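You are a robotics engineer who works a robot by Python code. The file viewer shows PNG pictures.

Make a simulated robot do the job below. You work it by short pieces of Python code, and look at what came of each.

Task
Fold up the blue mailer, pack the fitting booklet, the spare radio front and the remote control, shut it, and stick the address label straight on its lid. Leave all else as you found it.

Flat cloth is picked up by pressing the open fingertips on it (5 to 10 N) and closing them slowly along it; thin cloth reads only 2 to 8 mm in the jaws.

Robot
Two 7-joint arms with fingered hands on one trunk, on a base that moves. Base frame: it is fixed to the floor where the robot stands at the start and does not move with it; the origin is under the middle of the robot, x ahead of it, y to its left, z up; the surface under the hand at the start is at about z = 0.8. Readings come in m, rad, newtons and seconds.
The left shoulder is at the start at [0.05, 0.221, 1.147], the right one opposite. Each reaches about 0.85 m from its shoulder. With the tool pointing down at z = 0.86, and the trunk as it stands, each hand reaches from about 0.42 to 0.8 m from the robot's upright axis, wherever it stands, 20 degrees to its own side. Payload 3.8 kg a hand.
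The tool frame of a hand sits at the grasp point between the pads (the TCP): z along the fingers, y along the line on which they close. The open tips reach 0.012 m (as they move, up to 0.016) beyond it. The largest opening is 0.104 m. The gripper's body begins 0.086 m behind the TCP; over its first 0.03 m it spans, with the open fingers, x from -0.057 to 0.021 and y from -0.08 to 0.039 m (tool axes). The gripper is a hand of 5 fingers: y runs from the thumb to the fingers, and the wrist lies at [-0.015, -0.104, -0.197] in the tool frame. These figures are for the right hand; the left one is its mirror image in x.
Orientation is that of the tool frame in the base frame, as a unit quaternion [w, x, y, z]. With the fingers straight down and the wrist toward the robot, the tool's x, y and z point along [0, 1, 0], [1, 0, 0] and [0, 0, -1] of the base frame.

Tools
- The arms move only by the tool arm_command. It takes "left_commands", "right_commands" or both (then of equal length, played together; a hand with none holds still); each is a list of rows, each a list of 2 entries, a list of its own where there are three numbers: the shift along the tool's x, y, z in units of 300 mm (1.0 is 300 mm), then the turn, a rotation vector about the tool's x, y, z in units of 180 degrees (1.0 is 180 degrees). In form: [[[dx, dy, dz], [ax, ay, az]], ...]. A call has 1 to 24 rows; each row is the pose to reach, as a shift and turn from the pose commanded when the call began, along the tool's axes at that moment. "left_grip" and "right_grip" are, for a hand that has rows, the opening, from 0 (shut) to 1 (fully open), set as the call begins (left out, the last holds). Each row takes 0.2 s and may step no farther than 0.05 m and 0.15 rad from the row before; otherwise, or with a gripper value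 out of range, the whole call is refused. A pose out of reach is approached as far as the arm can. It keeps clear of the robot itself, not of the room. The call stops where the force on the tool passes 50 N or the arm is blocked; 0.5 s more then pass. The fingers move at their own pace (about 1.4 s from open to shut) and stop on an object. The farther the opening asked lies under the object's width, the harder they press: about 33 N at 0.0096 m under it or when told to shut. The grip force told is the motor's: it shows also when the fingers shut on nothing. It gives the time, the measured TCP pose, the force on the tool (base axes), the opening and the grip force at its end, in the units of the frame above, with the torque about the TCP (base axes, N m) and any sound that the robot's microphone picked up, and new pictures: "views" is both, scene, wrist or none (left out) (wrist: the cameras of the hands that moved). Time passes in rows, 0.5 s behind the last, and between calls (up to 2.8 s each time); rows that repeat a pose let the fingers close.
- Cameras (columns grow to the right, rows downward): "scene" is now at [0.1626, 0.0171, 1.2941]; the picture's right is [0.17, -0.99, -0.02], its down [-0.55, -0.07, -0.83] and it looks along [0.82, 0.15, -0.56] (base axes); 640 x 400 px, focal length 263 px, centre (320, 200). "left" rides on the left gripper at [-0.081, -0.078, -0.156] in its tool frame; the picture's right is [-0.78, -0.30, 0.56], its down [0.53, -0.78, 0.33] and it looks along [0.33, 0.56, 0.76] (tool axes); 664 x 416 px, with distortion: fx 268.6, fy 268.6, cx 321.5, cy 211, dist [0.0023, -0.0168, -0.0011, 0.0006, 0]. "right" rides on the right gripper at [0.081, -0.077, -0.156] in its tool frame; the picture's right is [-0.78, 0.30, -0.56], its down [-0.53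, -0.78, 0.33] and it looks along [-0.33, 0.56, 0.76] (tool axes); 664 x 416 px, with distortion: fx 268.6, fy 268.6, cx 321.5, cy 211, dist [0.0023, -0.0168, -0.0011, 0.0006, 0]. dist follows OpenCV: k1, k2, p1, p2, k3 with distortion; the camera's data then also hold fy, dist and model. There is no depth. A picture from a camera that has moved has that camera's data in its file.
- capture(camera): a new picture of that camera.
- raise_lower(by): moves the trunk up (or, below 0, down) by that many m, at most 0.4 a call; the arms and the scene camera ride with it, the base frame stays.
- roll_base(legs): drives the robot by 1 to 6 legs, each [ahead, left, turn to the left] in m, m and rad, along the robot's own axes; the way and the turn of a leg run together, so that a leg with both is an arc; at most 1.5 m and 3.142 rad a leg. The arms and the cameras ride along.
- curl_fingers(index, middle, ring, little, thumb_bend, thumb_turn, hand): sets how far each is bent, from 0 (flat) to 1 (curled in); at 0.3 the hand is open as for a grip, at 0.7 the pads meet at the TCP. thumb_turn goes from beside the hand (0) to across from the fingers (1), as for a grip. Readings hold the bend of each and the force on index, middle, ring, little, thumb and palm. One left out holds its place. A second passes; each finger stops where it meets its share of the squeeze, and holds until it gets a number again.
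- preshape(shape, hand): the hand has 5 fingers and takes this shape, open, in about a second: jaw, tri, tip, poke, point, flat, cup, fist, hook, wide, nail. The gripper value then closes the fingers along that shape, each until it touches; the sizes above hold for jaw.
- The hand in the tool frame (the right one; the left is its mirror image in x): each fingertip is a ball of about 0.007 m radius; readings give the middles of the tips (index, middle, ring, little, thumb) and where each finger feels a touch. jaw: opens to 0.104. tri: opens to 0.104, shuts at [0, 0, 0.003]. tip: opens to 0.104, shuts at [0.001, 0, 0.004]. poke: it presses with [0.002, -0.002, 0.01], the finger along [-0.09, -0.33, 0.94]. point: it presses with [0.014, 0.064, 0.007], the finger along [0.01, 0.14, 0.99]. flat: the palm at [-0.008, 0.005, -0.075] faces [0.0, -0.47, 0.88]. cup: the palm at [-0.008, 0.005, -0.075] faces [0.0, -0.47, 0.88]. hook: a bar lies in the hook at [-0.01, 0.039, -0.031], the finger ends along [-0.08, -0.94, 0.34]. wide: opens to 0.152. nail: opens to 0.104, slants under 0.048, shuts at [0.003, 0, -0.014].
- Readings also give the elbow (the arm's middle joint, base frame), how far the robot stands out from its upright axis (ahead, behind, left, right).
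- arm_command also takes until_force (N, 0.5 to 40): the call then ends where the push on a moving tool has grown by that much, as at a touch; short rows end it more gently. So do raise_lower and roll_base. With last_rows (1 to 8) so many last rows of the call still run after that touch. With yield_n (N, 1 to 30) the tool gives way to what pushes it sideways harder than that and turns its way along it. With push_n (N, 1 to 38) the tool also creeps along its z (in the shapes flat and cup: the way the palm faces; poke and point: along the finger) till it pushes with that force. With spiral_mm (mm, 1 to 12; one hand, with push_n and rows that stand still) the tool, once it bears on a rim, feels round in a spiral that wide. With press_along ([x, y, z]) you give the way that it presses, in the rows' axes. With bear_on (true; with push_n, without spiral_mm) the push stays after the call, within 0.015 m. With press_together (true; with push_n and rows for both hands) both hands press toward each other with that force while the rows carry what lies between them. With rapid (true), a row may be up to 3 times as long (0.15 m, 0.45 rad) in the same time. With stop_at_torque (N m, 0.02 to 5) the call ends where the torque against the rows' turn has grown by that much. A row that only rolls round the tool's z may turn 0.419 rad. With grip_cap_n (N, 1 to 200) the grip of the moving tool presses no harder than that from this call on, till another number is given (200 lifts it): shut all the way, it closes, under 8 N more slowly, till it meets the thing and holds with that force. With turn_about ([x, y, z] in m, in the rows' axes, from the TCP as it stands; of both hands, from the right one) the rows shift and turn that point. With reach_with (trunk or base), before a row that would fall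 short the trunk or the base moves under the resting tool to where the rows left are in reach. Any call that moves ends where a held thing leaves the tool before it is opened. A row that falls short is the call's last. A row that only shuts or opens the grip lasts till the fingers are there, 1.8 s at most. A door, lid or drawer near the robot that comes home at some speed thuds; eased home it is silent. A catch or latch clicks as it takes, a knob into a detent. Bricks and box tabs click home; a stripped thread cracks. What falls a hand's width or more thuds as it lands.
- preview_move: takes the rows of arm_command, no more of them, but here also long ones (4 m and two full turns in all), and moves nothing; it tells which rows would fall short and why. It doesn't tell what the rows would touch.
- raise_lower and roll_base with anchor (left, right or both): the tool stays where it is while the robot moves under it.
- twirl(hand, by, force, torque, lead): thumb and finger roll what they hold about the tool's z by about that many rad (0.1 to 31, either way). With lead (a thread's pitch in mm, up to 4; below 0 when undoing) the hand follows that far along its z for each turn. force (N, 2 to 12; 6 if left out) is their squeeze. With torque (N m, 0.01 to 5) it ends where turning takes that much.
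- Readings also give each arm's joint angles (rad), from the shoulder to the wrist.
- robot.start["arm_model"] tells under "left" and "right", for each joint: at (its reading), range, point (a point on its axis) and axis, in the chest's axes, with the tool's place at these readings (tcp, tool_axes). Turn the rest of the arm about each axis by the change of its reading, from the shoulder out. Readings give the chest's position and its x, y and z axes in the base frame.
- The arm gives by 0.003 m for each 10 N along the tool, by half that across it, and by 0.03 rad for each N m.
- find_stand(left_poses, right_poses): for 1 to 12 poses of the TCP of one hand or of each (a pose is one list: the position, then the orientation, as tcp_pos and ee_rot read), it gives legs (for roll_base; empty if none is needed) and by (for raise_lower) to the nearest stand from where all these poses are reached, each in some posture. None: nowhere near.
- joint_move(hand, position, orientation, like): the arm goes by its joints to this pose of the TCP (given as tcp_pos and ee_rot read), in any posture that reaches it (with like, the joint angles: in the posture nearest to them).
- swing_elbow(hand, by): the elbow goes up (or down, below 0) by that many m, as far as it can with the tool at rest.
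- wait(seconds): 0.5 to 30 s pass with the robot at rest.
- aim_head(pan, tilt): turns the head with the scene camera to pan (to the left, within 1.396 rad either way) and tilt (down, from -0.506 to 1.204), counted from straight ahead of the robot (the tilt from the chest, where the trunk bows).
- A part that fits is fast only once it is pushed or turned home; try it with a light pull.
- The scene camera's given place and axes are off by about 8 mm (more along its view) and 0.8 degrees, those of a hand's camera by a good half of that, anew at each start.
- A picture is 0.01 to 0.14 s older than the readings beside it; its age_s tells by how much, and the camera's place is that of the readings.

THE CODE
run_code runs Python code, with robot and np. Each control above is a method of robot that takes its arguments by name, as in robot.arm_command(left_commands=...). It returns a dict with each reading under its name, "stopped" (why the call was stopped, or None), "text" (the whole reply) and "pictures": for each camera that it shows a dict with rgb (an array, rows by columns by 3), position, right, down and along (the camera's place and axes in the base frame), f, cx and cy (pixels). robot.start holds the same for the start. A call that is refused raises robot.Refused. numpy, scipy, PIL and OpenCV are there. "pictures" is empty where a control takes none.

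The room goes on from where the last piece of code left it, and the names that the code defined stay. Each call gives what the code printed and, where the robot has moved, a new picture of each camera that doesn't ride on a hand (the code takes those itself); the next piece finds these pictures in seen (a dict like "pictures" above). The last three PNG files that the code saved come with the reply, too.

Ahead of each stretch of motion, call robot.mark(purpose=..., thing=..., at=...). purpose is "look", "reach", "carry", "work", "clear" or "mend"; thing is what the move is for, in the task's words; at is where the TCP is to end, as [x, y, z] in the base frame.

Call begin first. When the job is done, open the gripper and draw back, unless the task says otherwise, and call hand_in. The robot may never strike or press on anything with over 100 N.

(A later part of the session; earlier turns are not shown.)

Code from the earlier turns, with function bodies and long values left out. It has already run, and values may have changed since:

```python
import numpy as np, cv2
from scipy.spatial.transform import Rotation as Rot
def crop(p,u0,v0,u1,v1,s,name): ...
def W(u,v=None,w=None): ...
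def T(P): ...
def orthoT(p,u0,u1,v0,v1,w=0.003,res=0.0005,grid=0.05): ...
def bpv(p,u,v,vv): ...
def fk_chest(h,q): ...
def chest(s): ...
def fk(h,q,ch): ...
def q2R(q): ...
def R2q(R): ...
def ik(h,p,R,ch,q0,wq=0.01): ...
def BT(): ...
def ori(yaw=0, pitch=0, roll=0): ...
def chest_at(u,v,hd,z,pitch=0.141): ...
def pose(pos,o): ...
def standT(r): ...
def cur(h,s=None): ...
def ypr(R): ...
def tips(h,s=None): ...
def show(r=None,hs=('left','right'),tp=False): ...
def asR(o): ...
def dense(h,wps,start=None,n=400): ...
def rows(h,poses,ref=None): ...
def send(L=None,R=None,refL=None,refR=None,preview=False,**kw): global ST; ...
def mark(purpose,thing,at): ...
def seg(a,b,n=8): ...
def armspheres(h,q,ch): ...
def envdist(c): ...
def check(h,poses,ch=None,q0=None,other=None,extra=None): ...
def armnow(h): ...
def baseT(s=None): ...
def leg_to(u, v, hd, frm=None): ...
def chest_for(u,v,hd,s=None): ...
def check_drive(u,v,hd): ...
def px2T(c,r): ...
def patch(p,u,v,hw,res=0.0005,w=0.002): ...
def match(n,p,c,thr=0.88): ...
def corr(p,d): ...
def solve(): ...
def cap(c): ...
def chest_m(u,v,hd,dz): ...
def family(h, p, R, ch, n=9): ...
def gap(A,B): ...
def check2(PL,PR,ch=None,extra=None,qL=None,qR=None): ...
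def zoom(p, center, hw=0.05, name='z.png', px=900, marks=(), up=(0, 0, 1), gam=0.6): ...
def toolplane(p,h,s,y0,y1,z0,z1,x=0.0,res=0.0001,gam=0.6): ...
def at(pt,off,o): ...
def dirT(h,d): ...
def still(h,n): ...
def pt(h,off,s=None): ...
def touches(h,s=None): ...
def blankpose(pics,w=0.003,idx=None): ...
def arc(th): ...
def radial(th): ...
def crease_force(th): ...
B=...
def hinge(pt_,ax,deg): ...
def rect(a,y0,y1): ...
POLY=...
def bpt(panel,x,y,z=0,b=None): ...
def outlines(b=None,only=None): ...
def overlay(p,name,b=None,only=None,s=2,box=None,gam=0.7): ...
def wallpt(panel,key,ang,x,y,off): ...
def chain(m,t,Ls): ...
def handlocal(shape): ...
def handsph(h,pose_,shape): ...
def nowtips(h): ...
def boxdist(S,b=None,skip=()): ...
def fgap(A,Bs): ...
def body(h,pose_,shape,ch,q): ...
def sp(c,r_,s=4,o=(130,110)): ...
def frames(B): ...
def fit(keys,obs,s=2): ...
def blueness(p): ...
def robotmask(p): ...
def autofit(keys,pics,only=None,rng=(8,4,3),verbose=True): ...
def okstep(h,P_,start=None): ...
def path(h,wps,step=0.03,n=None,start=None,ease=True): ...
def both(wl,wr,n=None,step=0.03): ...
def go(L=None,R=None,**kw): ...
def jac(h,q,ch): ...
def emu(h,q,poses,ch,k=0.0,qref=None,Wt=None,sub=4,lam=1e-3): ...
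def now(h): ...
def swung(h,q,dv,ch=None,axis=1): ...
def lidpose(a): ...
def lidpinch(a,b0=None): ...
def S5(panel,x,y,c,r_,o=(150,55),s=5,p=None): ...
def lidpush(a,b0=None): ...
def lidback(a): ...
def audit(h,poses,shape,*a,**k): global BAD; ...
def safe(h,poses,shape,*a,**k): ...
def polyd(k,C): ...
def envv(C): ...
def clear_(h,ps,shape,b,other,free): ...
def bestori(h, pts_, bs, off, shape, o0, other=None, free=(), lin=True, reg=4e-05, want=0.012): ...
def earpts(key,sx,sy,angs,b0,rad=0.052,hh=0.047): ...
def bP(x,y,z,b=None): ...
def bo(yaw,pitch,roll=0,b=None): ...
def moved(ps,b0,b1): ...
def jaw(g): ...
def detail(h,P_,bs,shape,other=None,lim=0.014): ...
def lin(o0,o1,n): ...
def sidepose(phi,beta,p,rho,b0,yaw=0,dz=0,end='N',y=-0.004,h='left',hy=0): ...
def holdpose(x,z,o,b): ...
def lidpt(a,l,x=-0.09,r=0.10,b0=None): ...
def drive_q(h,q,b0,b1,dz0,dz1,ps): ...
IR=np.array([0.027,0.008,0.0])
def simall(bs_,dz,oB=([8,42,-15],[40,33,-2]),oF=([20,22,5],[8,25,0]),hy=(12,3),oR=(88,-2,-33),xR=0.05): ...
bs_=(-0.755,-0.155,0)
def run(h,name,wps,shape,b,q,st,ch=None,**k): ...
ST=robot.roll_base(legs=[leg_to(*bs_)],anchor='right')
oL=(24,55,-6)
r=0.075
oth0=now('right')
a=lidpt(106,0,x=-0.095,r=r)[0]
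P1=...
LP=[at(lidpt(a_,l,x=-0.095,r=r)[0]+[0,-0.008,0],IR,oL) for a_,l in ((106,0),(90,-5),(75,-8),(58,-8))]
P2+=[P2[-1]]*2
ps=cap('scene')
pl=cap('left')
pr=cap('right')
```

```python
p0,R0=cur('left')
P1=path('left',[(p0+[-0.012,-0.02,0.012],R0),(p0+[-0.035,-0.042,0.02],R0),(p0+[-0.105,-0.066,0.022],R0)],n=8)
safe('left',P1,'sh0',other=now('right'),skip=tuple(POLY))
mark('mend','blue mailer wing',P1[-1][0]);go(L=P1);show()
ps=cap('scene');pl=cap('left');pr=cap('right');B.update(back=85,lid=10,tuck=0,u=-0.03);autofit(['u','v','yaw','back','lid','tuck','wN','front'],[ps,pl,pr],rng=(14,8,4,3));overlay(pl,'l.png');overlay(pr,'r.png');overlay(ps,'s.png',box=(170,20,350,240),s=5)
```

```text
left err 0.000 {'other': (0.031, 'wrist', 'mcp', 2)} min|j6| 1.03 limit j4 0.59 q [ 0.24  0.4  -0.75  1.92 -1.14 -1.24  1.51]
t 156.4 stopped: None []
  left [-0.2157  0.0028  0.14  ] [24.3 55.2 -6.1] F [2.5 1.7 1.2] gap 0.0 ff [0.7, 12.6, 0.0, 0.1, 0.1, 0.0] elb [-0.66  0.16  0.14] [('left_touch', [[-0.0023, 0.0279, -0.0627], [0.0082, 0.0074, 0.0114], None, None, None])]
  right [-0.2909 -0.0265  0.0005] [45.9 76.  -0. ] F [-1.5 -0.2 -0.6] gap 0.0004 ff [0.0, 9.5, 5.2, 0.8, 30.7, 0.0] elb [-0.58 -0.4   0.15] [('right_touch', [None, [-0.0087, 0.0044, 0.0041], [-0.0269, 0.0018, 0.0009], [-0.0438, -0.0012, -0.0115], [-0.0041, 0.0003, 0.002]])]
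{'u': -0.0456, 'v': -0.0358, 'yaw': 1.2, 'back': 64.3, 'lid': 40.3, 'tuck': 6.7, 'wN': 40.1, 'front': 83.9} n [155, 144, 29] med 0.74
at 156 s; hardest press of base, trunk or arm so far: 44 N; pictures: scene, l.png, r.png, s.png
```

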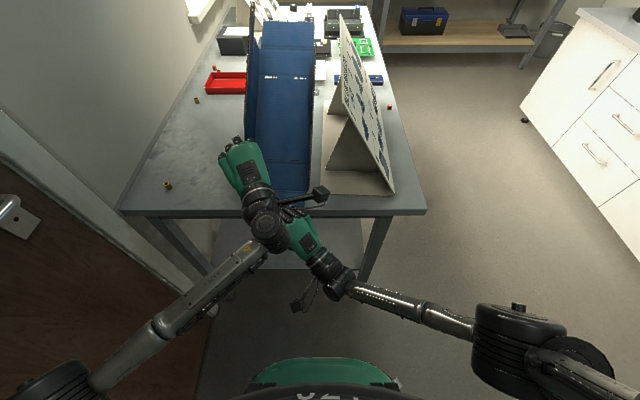

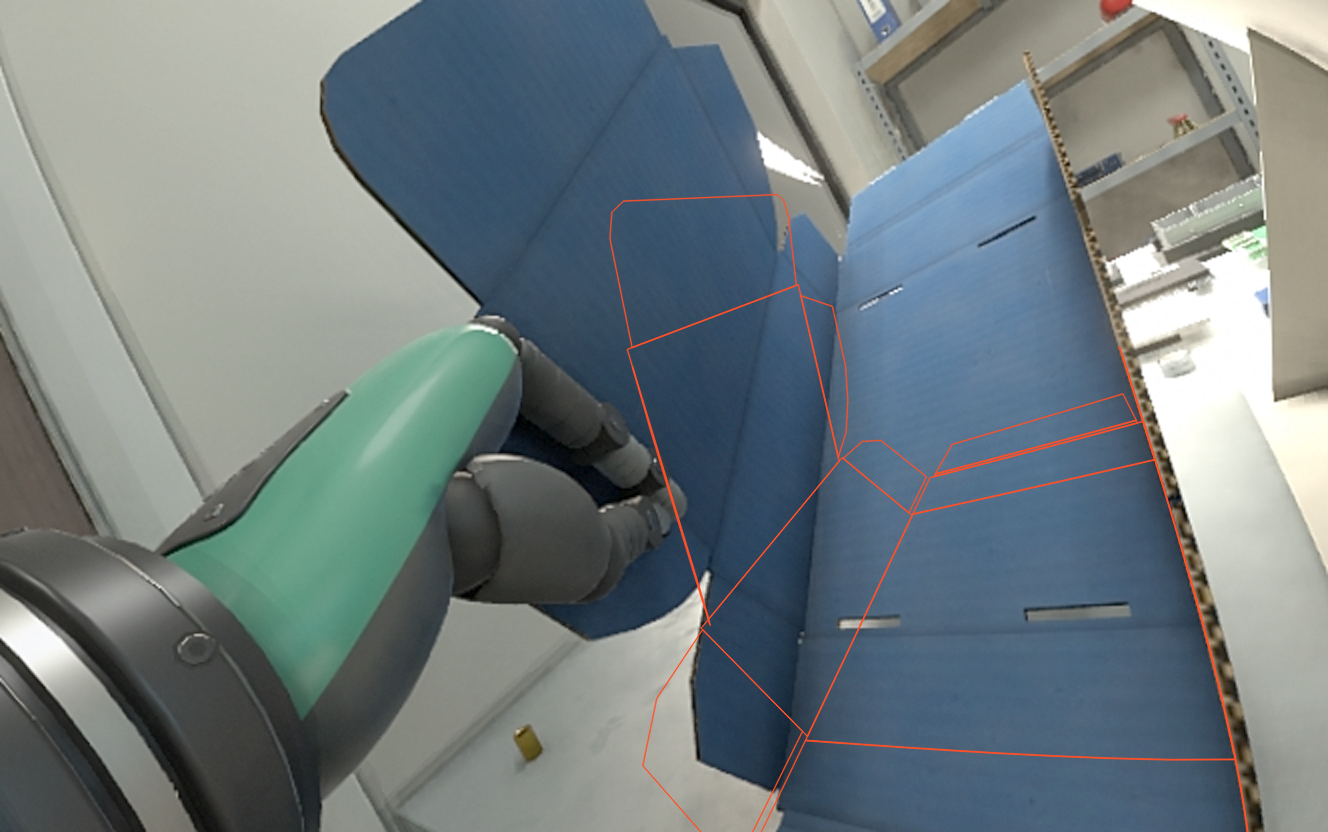

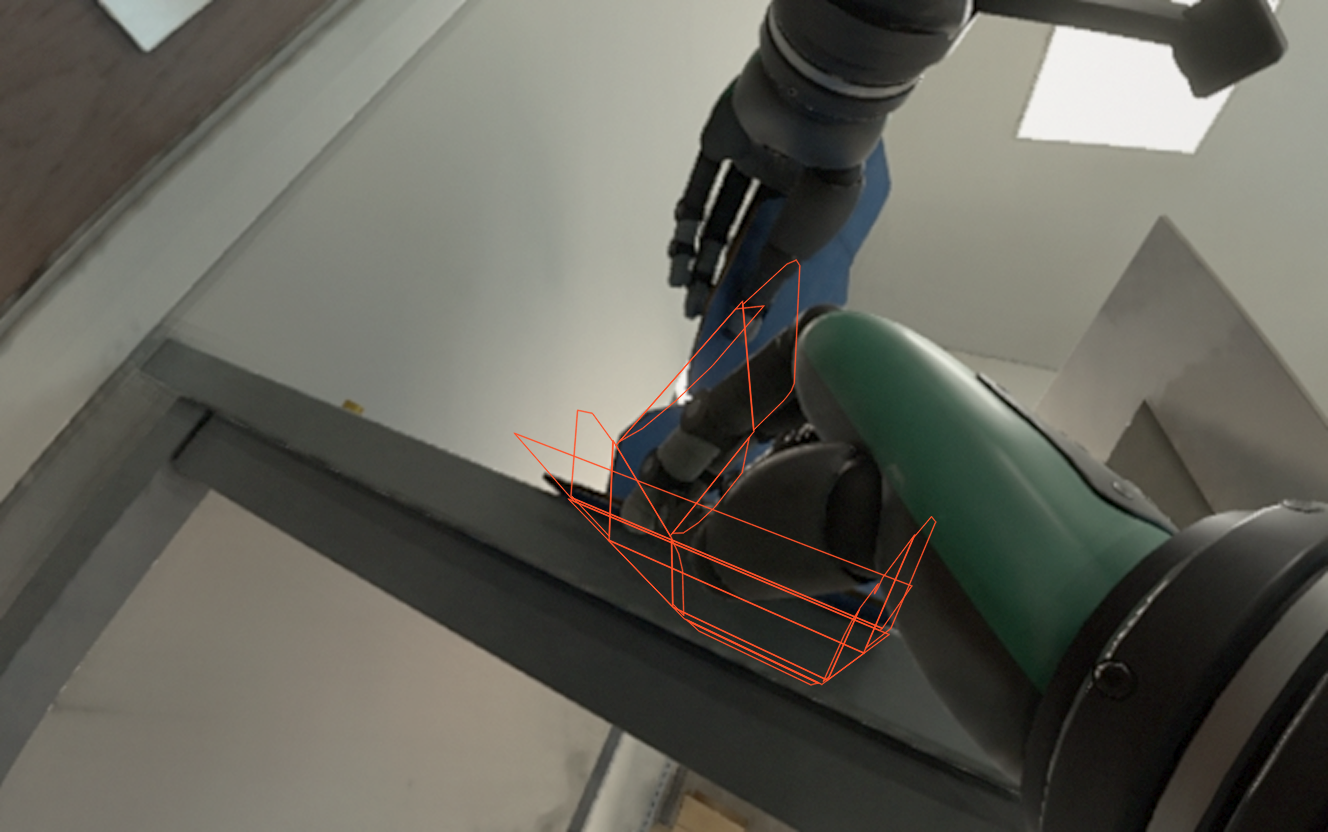

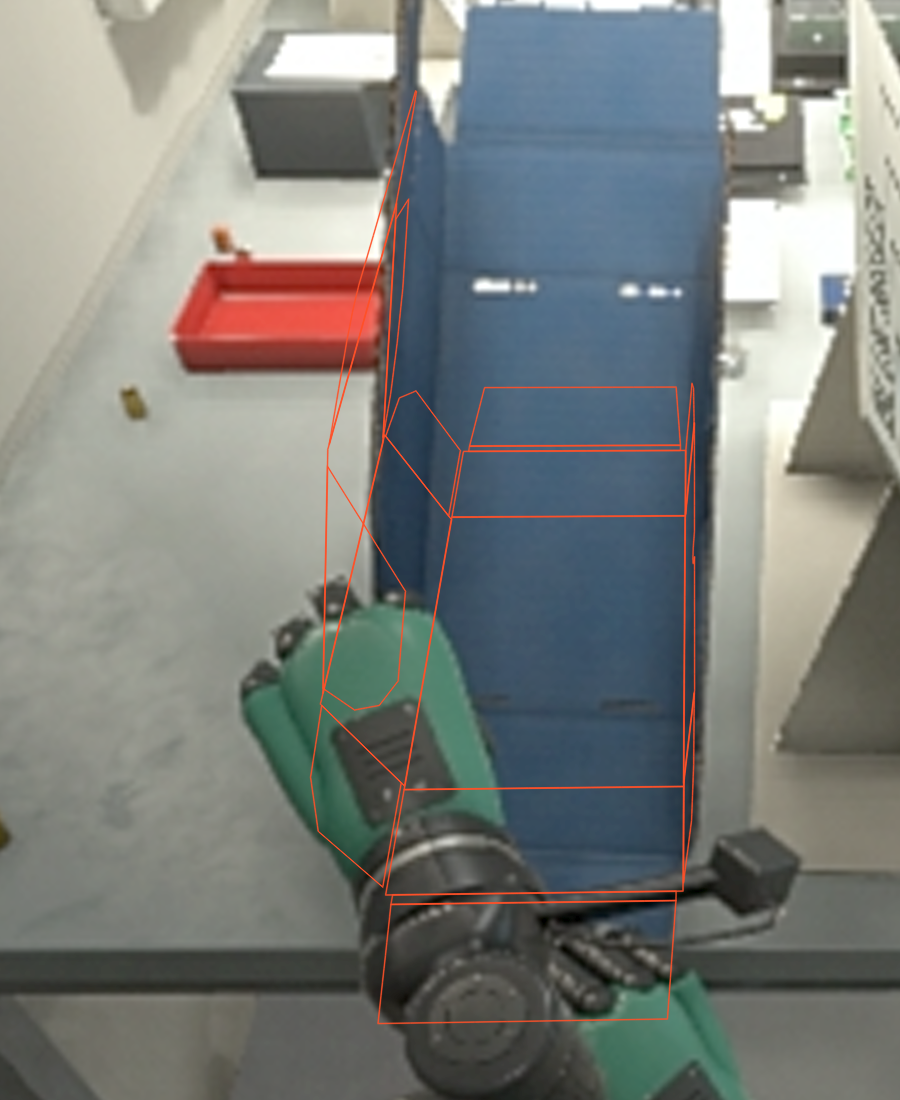

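```python
print(ST['left_fingertips'],ST['left_bend'],ST['left_ft_force'],ST.get('left_ft_torque'))
B.update(u=-0.045,v=-0.04,yaw=0,ty=-25,w=0.075,back=85,lid=10,tuck=0,wN=25,sN=0,s1N=25)
fit(['u','v','w','yaw','ty','tx','back','lid','tuck'],[(pl,'tuck',-0.098,0.349,323,92),(pl,'lid',0.1068,0.2885,668,40),(pl,'lid',-0.103,0.2885,480,305),(pl,'lid',-0.107,0.1435,712,565),(pl,'base',0.117,0.075,835,305),(pl,'base',-0.117,0.075,800,642),(pl,'s2F',0.264,0.068,853,197),(pl,'s2F',0.264,-0.068,1025,85),(pl,'eBN',-0.185,0.127,697,760),(ps,'s2F',0.264,0.068,170*5+467,20*5+10,5),(ps,'s2F',0.264,-0.068,170*5+718,20*5+12,5),(ps,'base',-0.117,-0.075,170*5+695,20*5+718,5)])
autofit(['u','v','w','yaw','ty','tx','back','lid','tuck','wN','front'],[ps,pl,pr],rng=(6,4,3))
tp=tips('left');F=frames(B)
for k in ('wN','lid'): print(k,((tp-F[k][:3,3])@F[k][:3,:3]).round(4).tolist())
overlay(pl,'l.png');crop(pr,310,60,440,200,7,'r.png');crop(pl,230,140,390,330,5,'l2.png')
```

```text
[[-0.0054, 0.0057, 0.0051], [0.0119, 0.0091, 0.0051], [0.0279, 0.003, 0.0005], [0.0421, 0.0059, -0.0118], [0.0004, 0.0028, 0.002]] [0.68, 0.68, 0.71, 0.71, 0.7, 1.0] [3.0, 0.2, 1.2] None
{'u': -0.0483, 'v': -0.0534, 'w': 0.1062, 'yaw': -3.6165, 'ty': -33.081, 'tx': -1.454, 'back': 91.3177, 'lid': 15.5409, 'tuck': 6.0233} [-0.4 -0.6 -1.9 -1.3  1.6  2.4 -1.2 -5.1 -0.1  5.2  0.2 -2.7  0.4  1.2
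  0.7 -1.1  0.1  2.2  0.1  0.2  0.1  1.3  0.6  0.1]
{'u': -0.0469, 'v': -0.0519, 'w': 0.1086, 'yaw': -3.5, 'ty': -33.3, 'tx': -1.8, 'back': 89.6, 'lid': 18.9, 'tuck': -0.3, 'wN': 35.1, 'front': 84.5} n [303, 174, 23] med 0.49
wN [[-0.1241, 0.1983, 0.005], [-0.1183, 0.197, -0.0115], [-0.1229, 0.1975, -0.0286], [-0.1214, 0.2082, -0.0443], [-0.1269, 0.1996, -0.0015]]
lid [[-0.1181, 0.1983, 0.0141], [-0.1228, 0.197, -0.0028], [-0.1365, 0.1975, -0.0142], [-0.1442, 0.2082, -0.0279], [-0.1241, 0.1996, 0.0103]]
at 156 s; hardest press of base, trunk or arm so far: 44 N; pictures: l.png, r.png, l2.png
```

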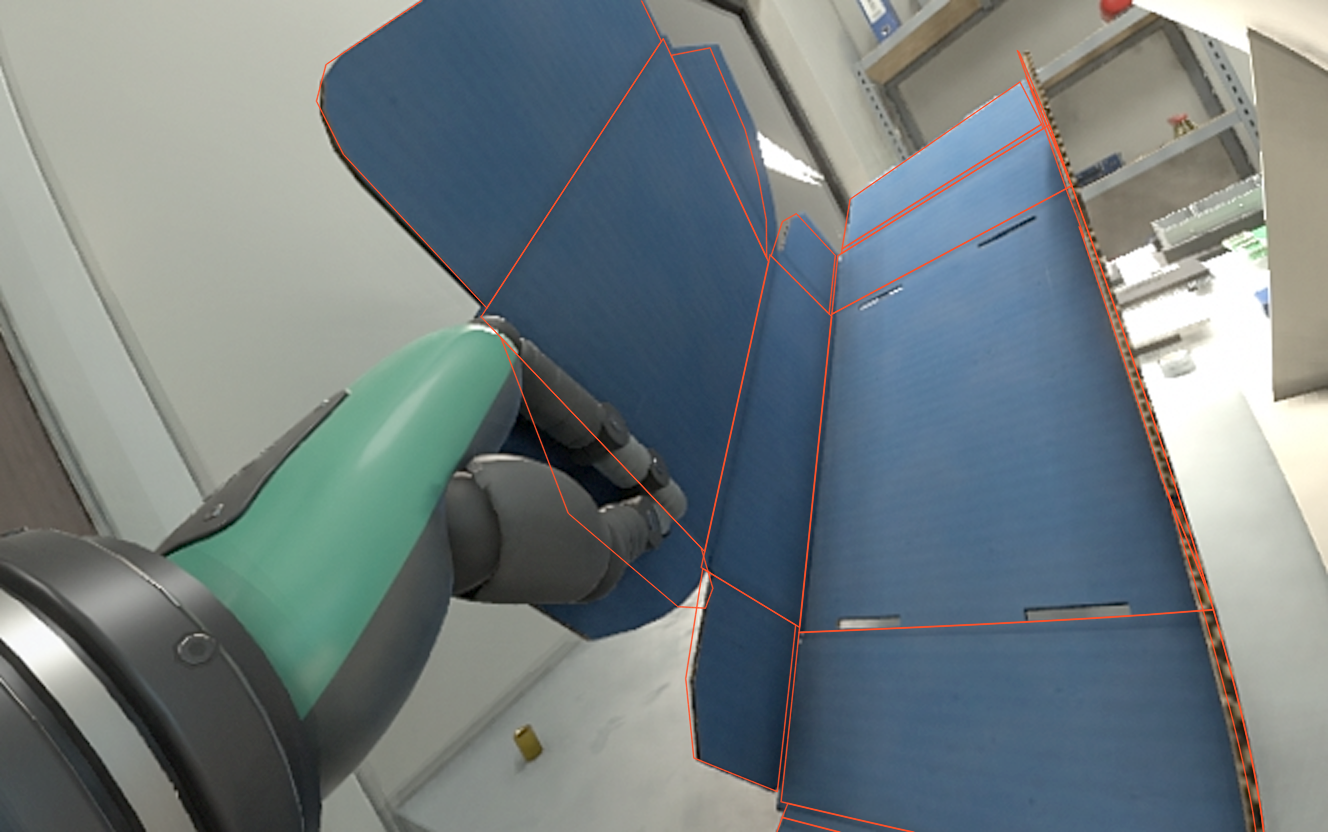

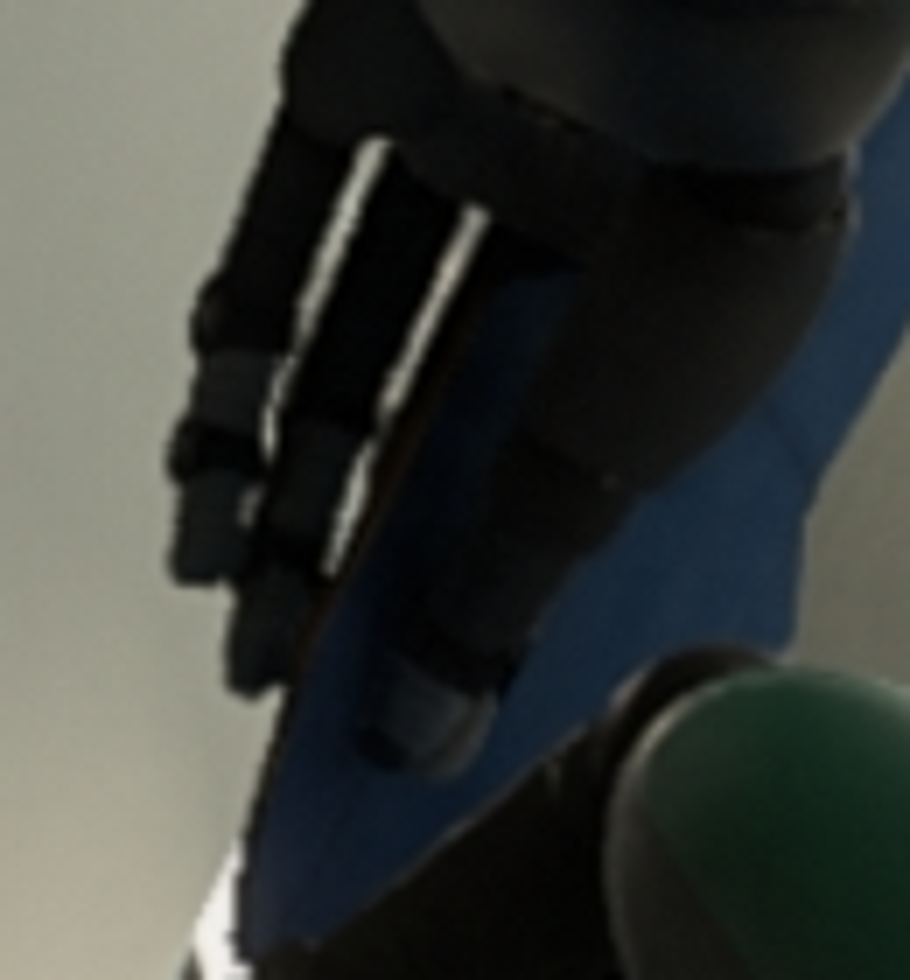

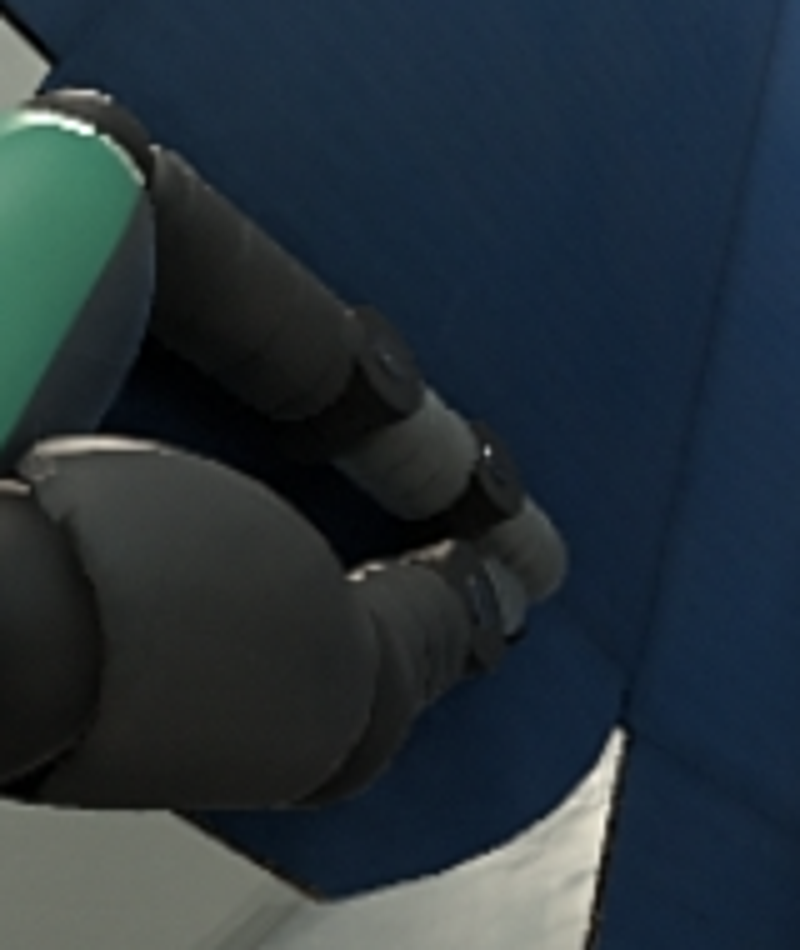

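```python
fit(['wN'],[(pl,'wN',-0.168,0.208,590,637)])
p0,R0=cur('left');F=frames(B)
for k in ('wN','lid'): print(k,((tp-F[k][:3,3])@F[k][:3,:3]).round(4).tolist())
print('crease in tool',[ (R0.T@(bpt('lid',-0.1068,y)-p0)).round(4).tolist() for y in (0.147,0.2,0.28)])
print('wing in tool',[ (R0.T@(bpt('wN',*xy)-p0)).round(4).tolist() for xy in POLY['wN']])
print('lid x dir',(R0.T@F['lid'][:3,0]).round(2),'normal',(R0.T@F['lid'][:3,2]).round(2),'wing normal',(R0.T@F['wN'][:3,2]).round(2))
overlay(pl,'l.png',box=(200,120,420,350),s=4);overlay(pr,'r.png',box=(310,40,470,240),s=5);overlay(ps,'s.png',box=(200,90,300,200),s=8)
print(ST['text'])
```

```text
{'wN': 6.118} [-0.  -1.3]
wN [[-0.1195, 0.1983, 0.0128], [-0.1224, 0.197, -0.0045], [-0.1348, 0.1975, -0.0172], [-0.141, 0.2082, -0.0317], [-0.1251, 0.1996, 0.0084]]
lid [[-0.1181, 0.1983, 0.0141], [-0.1228, 0.197, -0.0028], [-0.1365, 0.1975, -0.0142], [-0.1442, 0.2082, -0.0279], [-0.1241, 0.1996, 0.0103]]
crease in tool [[0.0088, 0.0065, 0.0576], [0.002, 0.0221, 0.0074], [-0.0084, 0.0457, -0.0684]]
wing in tool [[0.0088, 0.0065, 0.0576], [0.017, -0.0152, 0.0381], [0.021, -0.0263, 0.0108], [0.0219, -0.0296, -0.0199], [0.015, -0.0139, -0.07], [-0.0084, 0.0457, -0.0684]]
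lid x dir [-0.44  0.84  0.32] normal [-0.89 -0.46 -0.02] wing normal [-0.93 -0.37  0.01]
t: 156.4
left_tcp_pos: [0.5109, 0.1116, 0.94]
left_ee_rot: [0.377, 0.645, 0.607, 0.272]
left_ft_force: [3.0, 0.2, 1.2]
left_torque: [0.06, -0.15, 0.07]
left_finger_gap: 0.0
left_gripper_force: 30.1
left_shape: jaw
left_bend: [0.68, 0.68, 0.71, 0.71, 0.7, 1.0]
left_finger forces: [0.7, 12.6, 0.0, 0.1, 0.1, 0.0]
left_fingertips: [[-0.0054, 0.0057, 0.0051], [0.0119, 0.0091, 0.0051], [0.0279, 0.003, 0.0005], [0.0421, 0.0059, -0.0118], [0.0004, 0.0028, 0.002]]
left_touch: [[-0.0023, 0.0279, -0.0627], [0.0082, 0.0074, 0.0114], -, -, -]
left_joint angles: [0.234, 0.391, -0.752, 1.902, -1.159, -1.243, 1.52]
left_elbow: [0.2098, 0.4743, 0.9396]
right_tcp_pos: [0.4313, 0.1252, 0.8005]
right_ee_rot: [0.375, 0.48, 0.625, 0.488]
right_ft_force: [-1.4, 0.6, -0.6]
right_torque: [-0.14, 0.03, -0.07]
right_finger_gap: 0.0004
right_gripper_force: 29.5
right_shape: jaw
right_bend: [0.74, 0.7, 0.7, 0.71, 0.76, 1.0]
right_finger forces: [0.0, 9.5, 5.2, 0.8, 30.7, 0.0]
right_fingertips: [[0.005, -0.0026, -0.0006], [-0.0099, 0.0079, 0.0031], [-0.0272, 0.0061, 0.0004], [-0.0428, 0.0039, -0.0126], [-0.0031, 0.0031, -0.0012]]
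right_touch: [-, [-0.0087, 0.0044, 0.0041], [-0.0269, 0.0018, 0.0009], [-0.0438, -0.0012, -0.0115], [-0.0041, 0.0003, 0.002]]
right_joint angles: [0.546, 0.182, -1.388, 0.965, -2.325, -1.016, 2.955]
right_elbow: [-0.012, -0.0432, 0.951]
left joints allow a turn about the tool's z of: [5.585, -1.396]
trunk travel left (down, up): [-0.285, 0.171]
robot x, y, heading: [-0.0312, 0.2555, -0.539]
stands out: [0.559, 0.347, 0.385, 0.332]
chest position: [-0.0381, 0.2591, 1.2132]
chest axes: [[0.8555, -0.5119, -0.0782], [0.5134, 0.8581, -0.0001], [0.0672, -0.0401, 0.9969]]
head pan, tilt: [0.0, 0.85]
hardest press of base, trunk or arm so far: 44 N
stops so far: 1
at 156 s; hardest press of base, trunk or arm so far: 44 N; pictures: l.png, r.png, s.png
```

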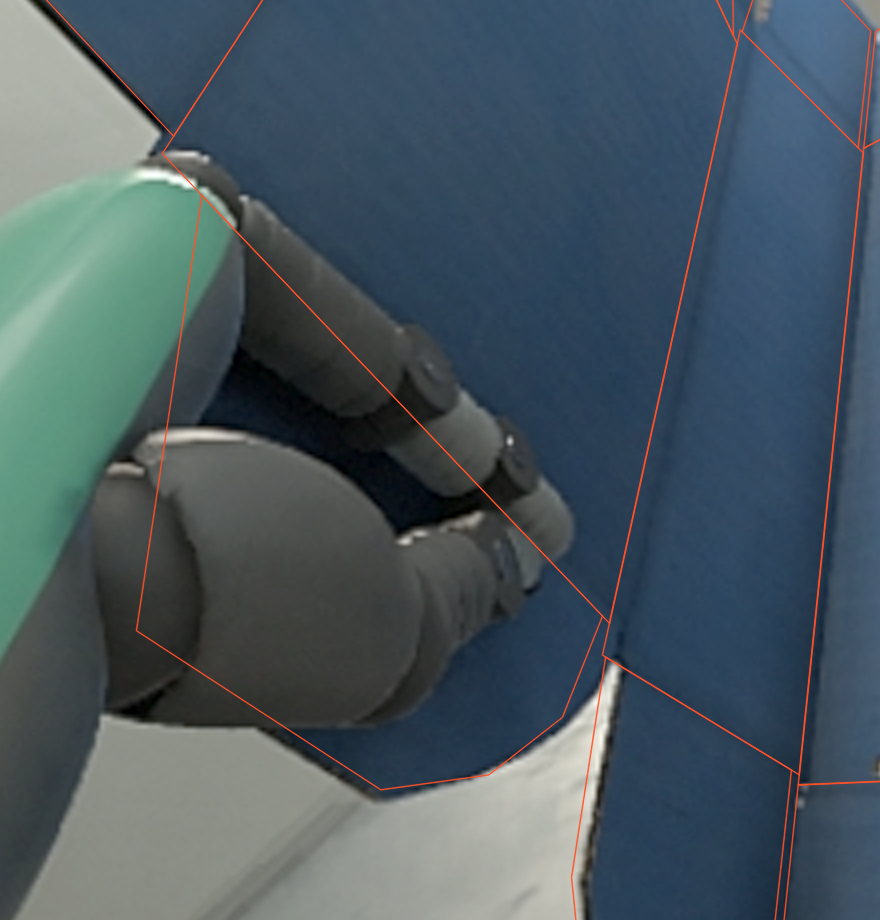

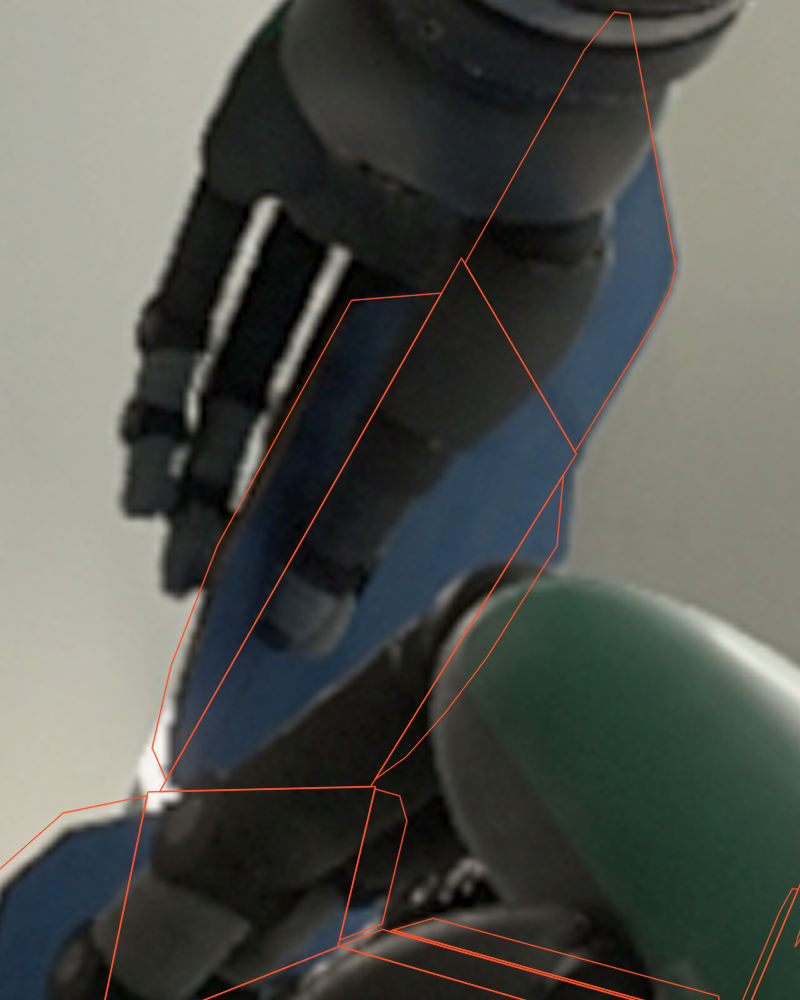

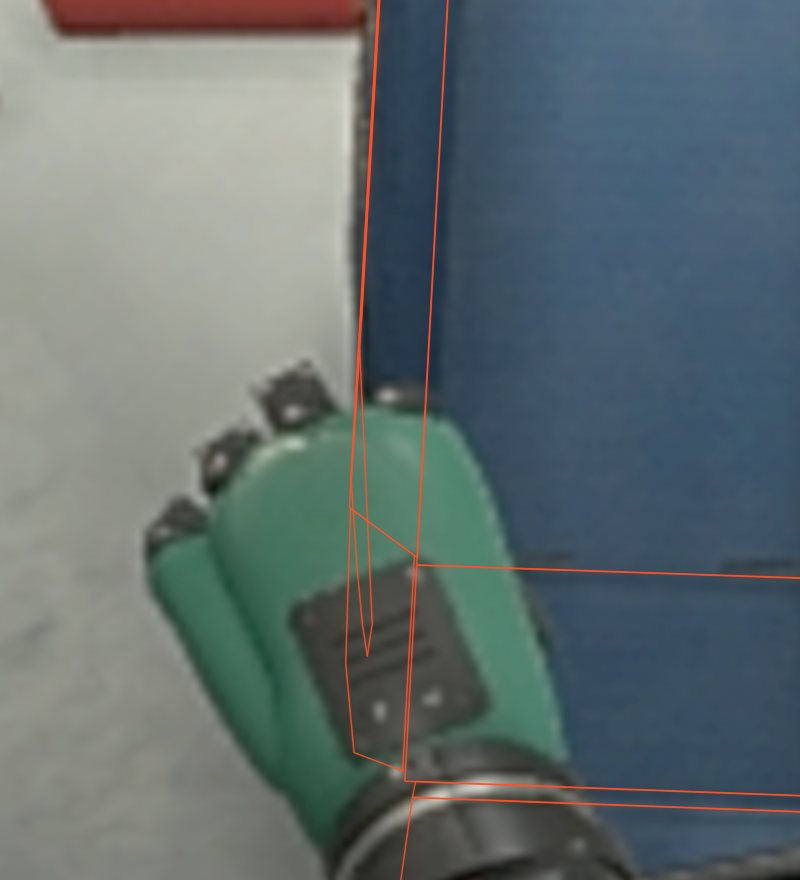

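```python
sp_=bpt('base',-0.191,0,0);ax_=frames(B)['base'][:3,1].copy();ax_[2]=0;ax_/=np.linalg.norm(ax_);print(sp_,ax_)
mt=tips('left')[1];MO=np.array(ST['left_fingertips'][1]);R0=cur('left')[1]
wps=[]
for t in (11,22,33.5):
    q=sp_+Rot.from_rotvec(ax_*np.radians(t)).apply(mt-sp_)+ax_*0.02*t/33.5
    wps.append(at(q,MO,R0))
print([w[0].round(3) for w in wps])
P1=path('left',wps,n=6);safe('left',P1,'sh0',other=now('right'),skip=tuple(POLY))
mark('mend','blue mailer wing',P1[-1][0]);go(L=P1);show()
p0,R0=cur('left')
go(L=path('left',[(p0-R0[:,1]*0.008,R0)],n=2),left_grip=0.25);show(tp=False);print(ST['left_fingertips'])
ps=cap('scene');pl=cap('left');pr=cap('right');B.update(u=-0.018,v=-0.052,w=0,ty=0,tx=0,back=80,lid=12,s1N=0)
autofit(['u','v','yaw','ty','w','back','lid','tuck','wN','front'],[ps,pl,pr],rng=(12,8,4,3));overlay(pl,'l.png');overlay(ps,'s.png',box=(170,20,350,240),s=5)
```

```text
[-0.20627827 -0.04349184  0.00524184] [0.05112526 0.99869225 0.        ]
[array([-0.189,  0.008,  0.139]), array([-0.163,  0.013,  0.133]), array([-0.137,  0.019,  0.122])]
left err 0.000 {'other': (0.008, 'wrist', 'mcp', 5)} min|j6| 1.11 limit j4 0.64 q [ 0.41  0.32 -0.72  1.6  -1.12 -1.11  1.62]
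t 158.1 stopped: None []
  left [-0.1371  0.0185  0.1214] [24.1 54.7 -6.2] F [-1.6 -0.   1.3] gap 0.0 ff [0.0, 15.4, 0.0, 0.1, 0.1, 0.0] elb [-0.61  0.14  0.15] [('left_touch', [None, [0.0076, 0.0047, 0.0087], None, None, None])]
  right [-0.2905 -0.0262  0.0008] [46.1 76.1 -0.1] F [-0.   1.   0.6] gap 0.0 ff [0.0, 10.1, 3.2, 2.7, 25.0, 0.0] elb [-0.59 -0.4   0.15] [('right_touch', [None, [-0.0107, 0.003, 0.0043], [-0.0268, 0.0019, 0.0016], [-0.0427, -0.0009, -0.0106], [-0.0063, 0.0008, 0.0017]])]
t 159.7 stopped: None []
  left [-0.1405  0.0166  0.1159] [24.  54.7 -6.3] F [ 0.3  0.7 -0.7] gap 0.0263 ff [4.2, 4.9, 0.1, 0.0, 0.1, 0.0] elb [-0.61  0.14  0.15] [('left_touch', [[-0.0017, 0.038, -0.0352], [0.007, 0.0197, 0.0042], None, None, None])]
  right [-0.2914 -0.026   0.0017] [45.9 76.1 -0.1] F [ 1.1 -1.1  2. ] gap 0.0 ff [0.0, 11.2, 3.5, 2.6, 24.5, 0.1] elb [-0.59 -0.4   0.15] [('right_touch', [None, [-0.0116, 0.0042, 0.0047], [-0.0268, 0.0021, 0.001], [-0.0419, -0.0008, -0.0109], [-0.0056, 0.0009, 0.0024]])]
[[-0.0056, 0.0209, 0.0038], [0.0111, 0.0205, 0.004], [0.0282, 0.0198, 0.0001], [0.0424, 0.0214, -0.0129], [0.0001, -0.0213, 0.0031]]
{'u': -0.0108, 'v': -0.0588, 'yaw': -3.5, 'ty': -1.0, 'w': 0.0124, 'back': 80.2, 'lid': 16.1, 'tuck': 6.7, 'wN': 22.3, 'front': 87.7} n [213, 166, 9] med 0.64
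at 160 s; hardest press of base, trunk or arm so far: 44 N; pictures: scene, l.png, s.png
```

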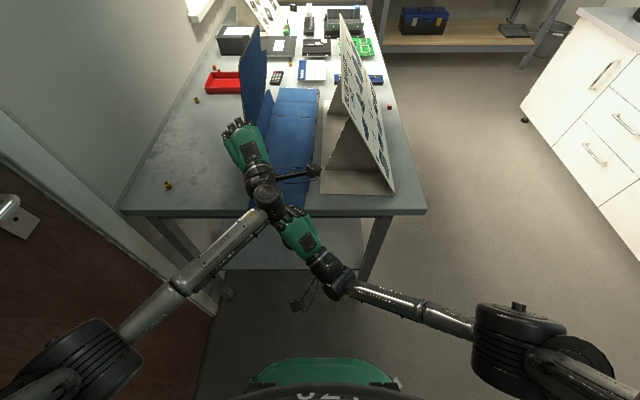

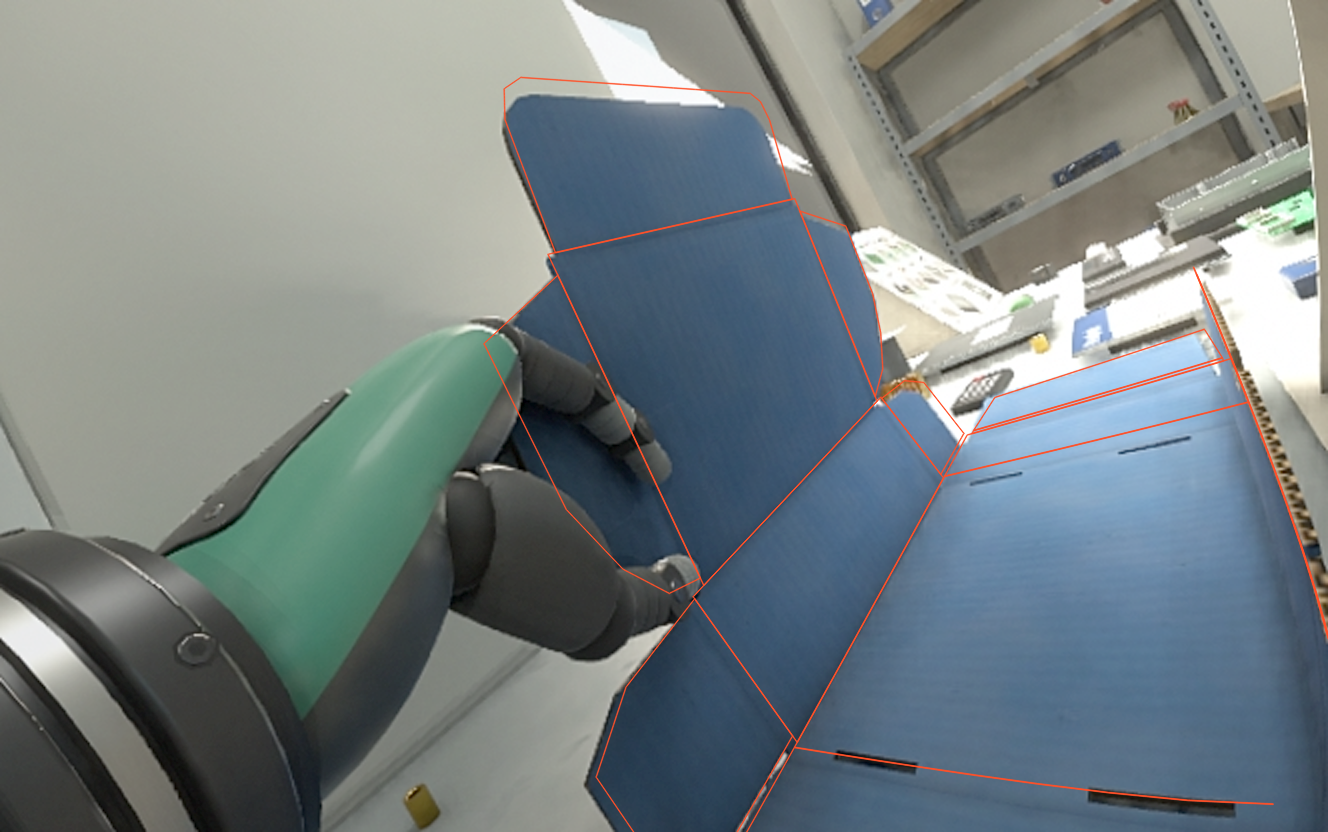

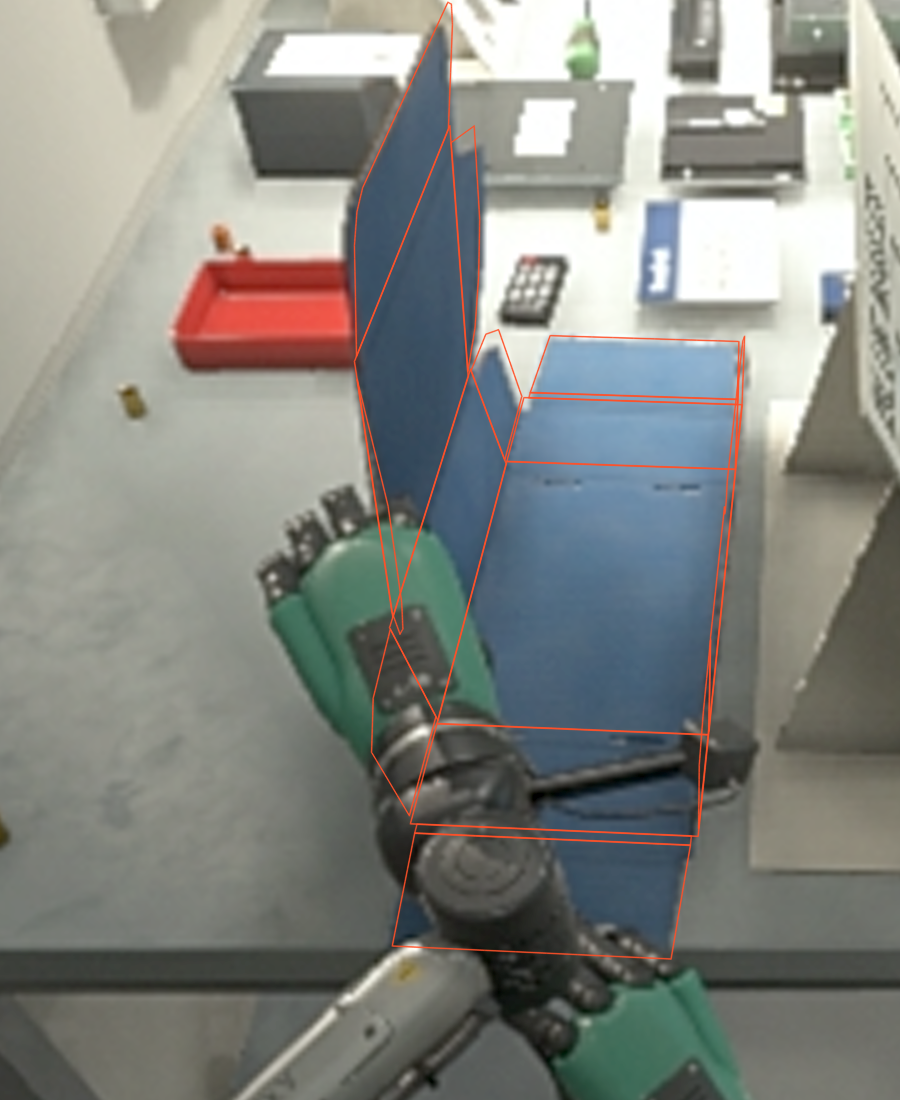

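```python
mark('mend','blue mailer wing',cur('left')[0])
ST=robot.curl_fingers(hand='left',middle=0.2,ring=0.2,little=0.2);show();print(ST['left_fingertips'],ST['left_bend'])
ps=cap('scene');pl=cap('left');pr=cap('right');B.update(u=-0.018,v=-0.052,w=0,ty=0,tx=0,back=76,lid=12,s1N=0)
autofit(['u','v','yaw','back','lid','tuck','wN','front'],[ps,pl,pr],rng=(12,8,4,3));overlay(pl,'l.png');overlay(pr,'r.png');overlay(ps,'s.png',box=(170,20,350,240),s=5)
```

```text
t 161.0 stopped: None []
  left [-0.1403  0.0161  0.1148] [24.  54.8 -6.4] F [-0.4  0.1 -0.8] gap 0.0281 ff [0.9, 0.8, 0.0, 0.0, 0.0, 0.1] elb [-0.61  0.14  0.15] [('left_mean force', [0.05, -0.35, -0.81]), ('left_touch', [[0.0001, 0.0376, -0.0353], [0.0021, 0.035, -0.0741], None, None, None])]
  right [-0.2918 -0.0261  0.0014] [46.1 76.1 -0.1] F [ 0.6 -0.2  2.4] gap 0.0 ff [0.1, 11.1, 3.5, 2.1, 24.5, 0.0] elb [-0.59 -0.4   0.15] [('right_mean force', [0.24, -0.4, 2.25]), ('right_touch', [None, [-0.0111, 0.005, 0.0048], [-0.0269, 0.0019, 0.0013], [-0.0415, -0.001, -0.0118], [-0.0066, 0.0013, 0.0018]])]
[[-0.0039, 0.0223, 0.0043], [0.0137, 0.084, -0.0034], [0.0293, 0.071, -0.004], [0.0459, 0.0605, -0.0218], [0.0001, -0.0213, 0.0031]] [0.59, 0.15, 0.22, 0.27, 0.48, 1.0]
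{'u': -0.0205, 'v': -0.0577, 'yaw': -3.3, 'back': 92.6, 'lid': -19.7, 'tuck': 23.1, 'wN': 22.3, 'front': 87.7} n [157, 104, 6] med 0.71
at 161 s; hardest press of base, trunk or arm so far: 44 N; pictures: scene, l.png, r.png, s.png
```

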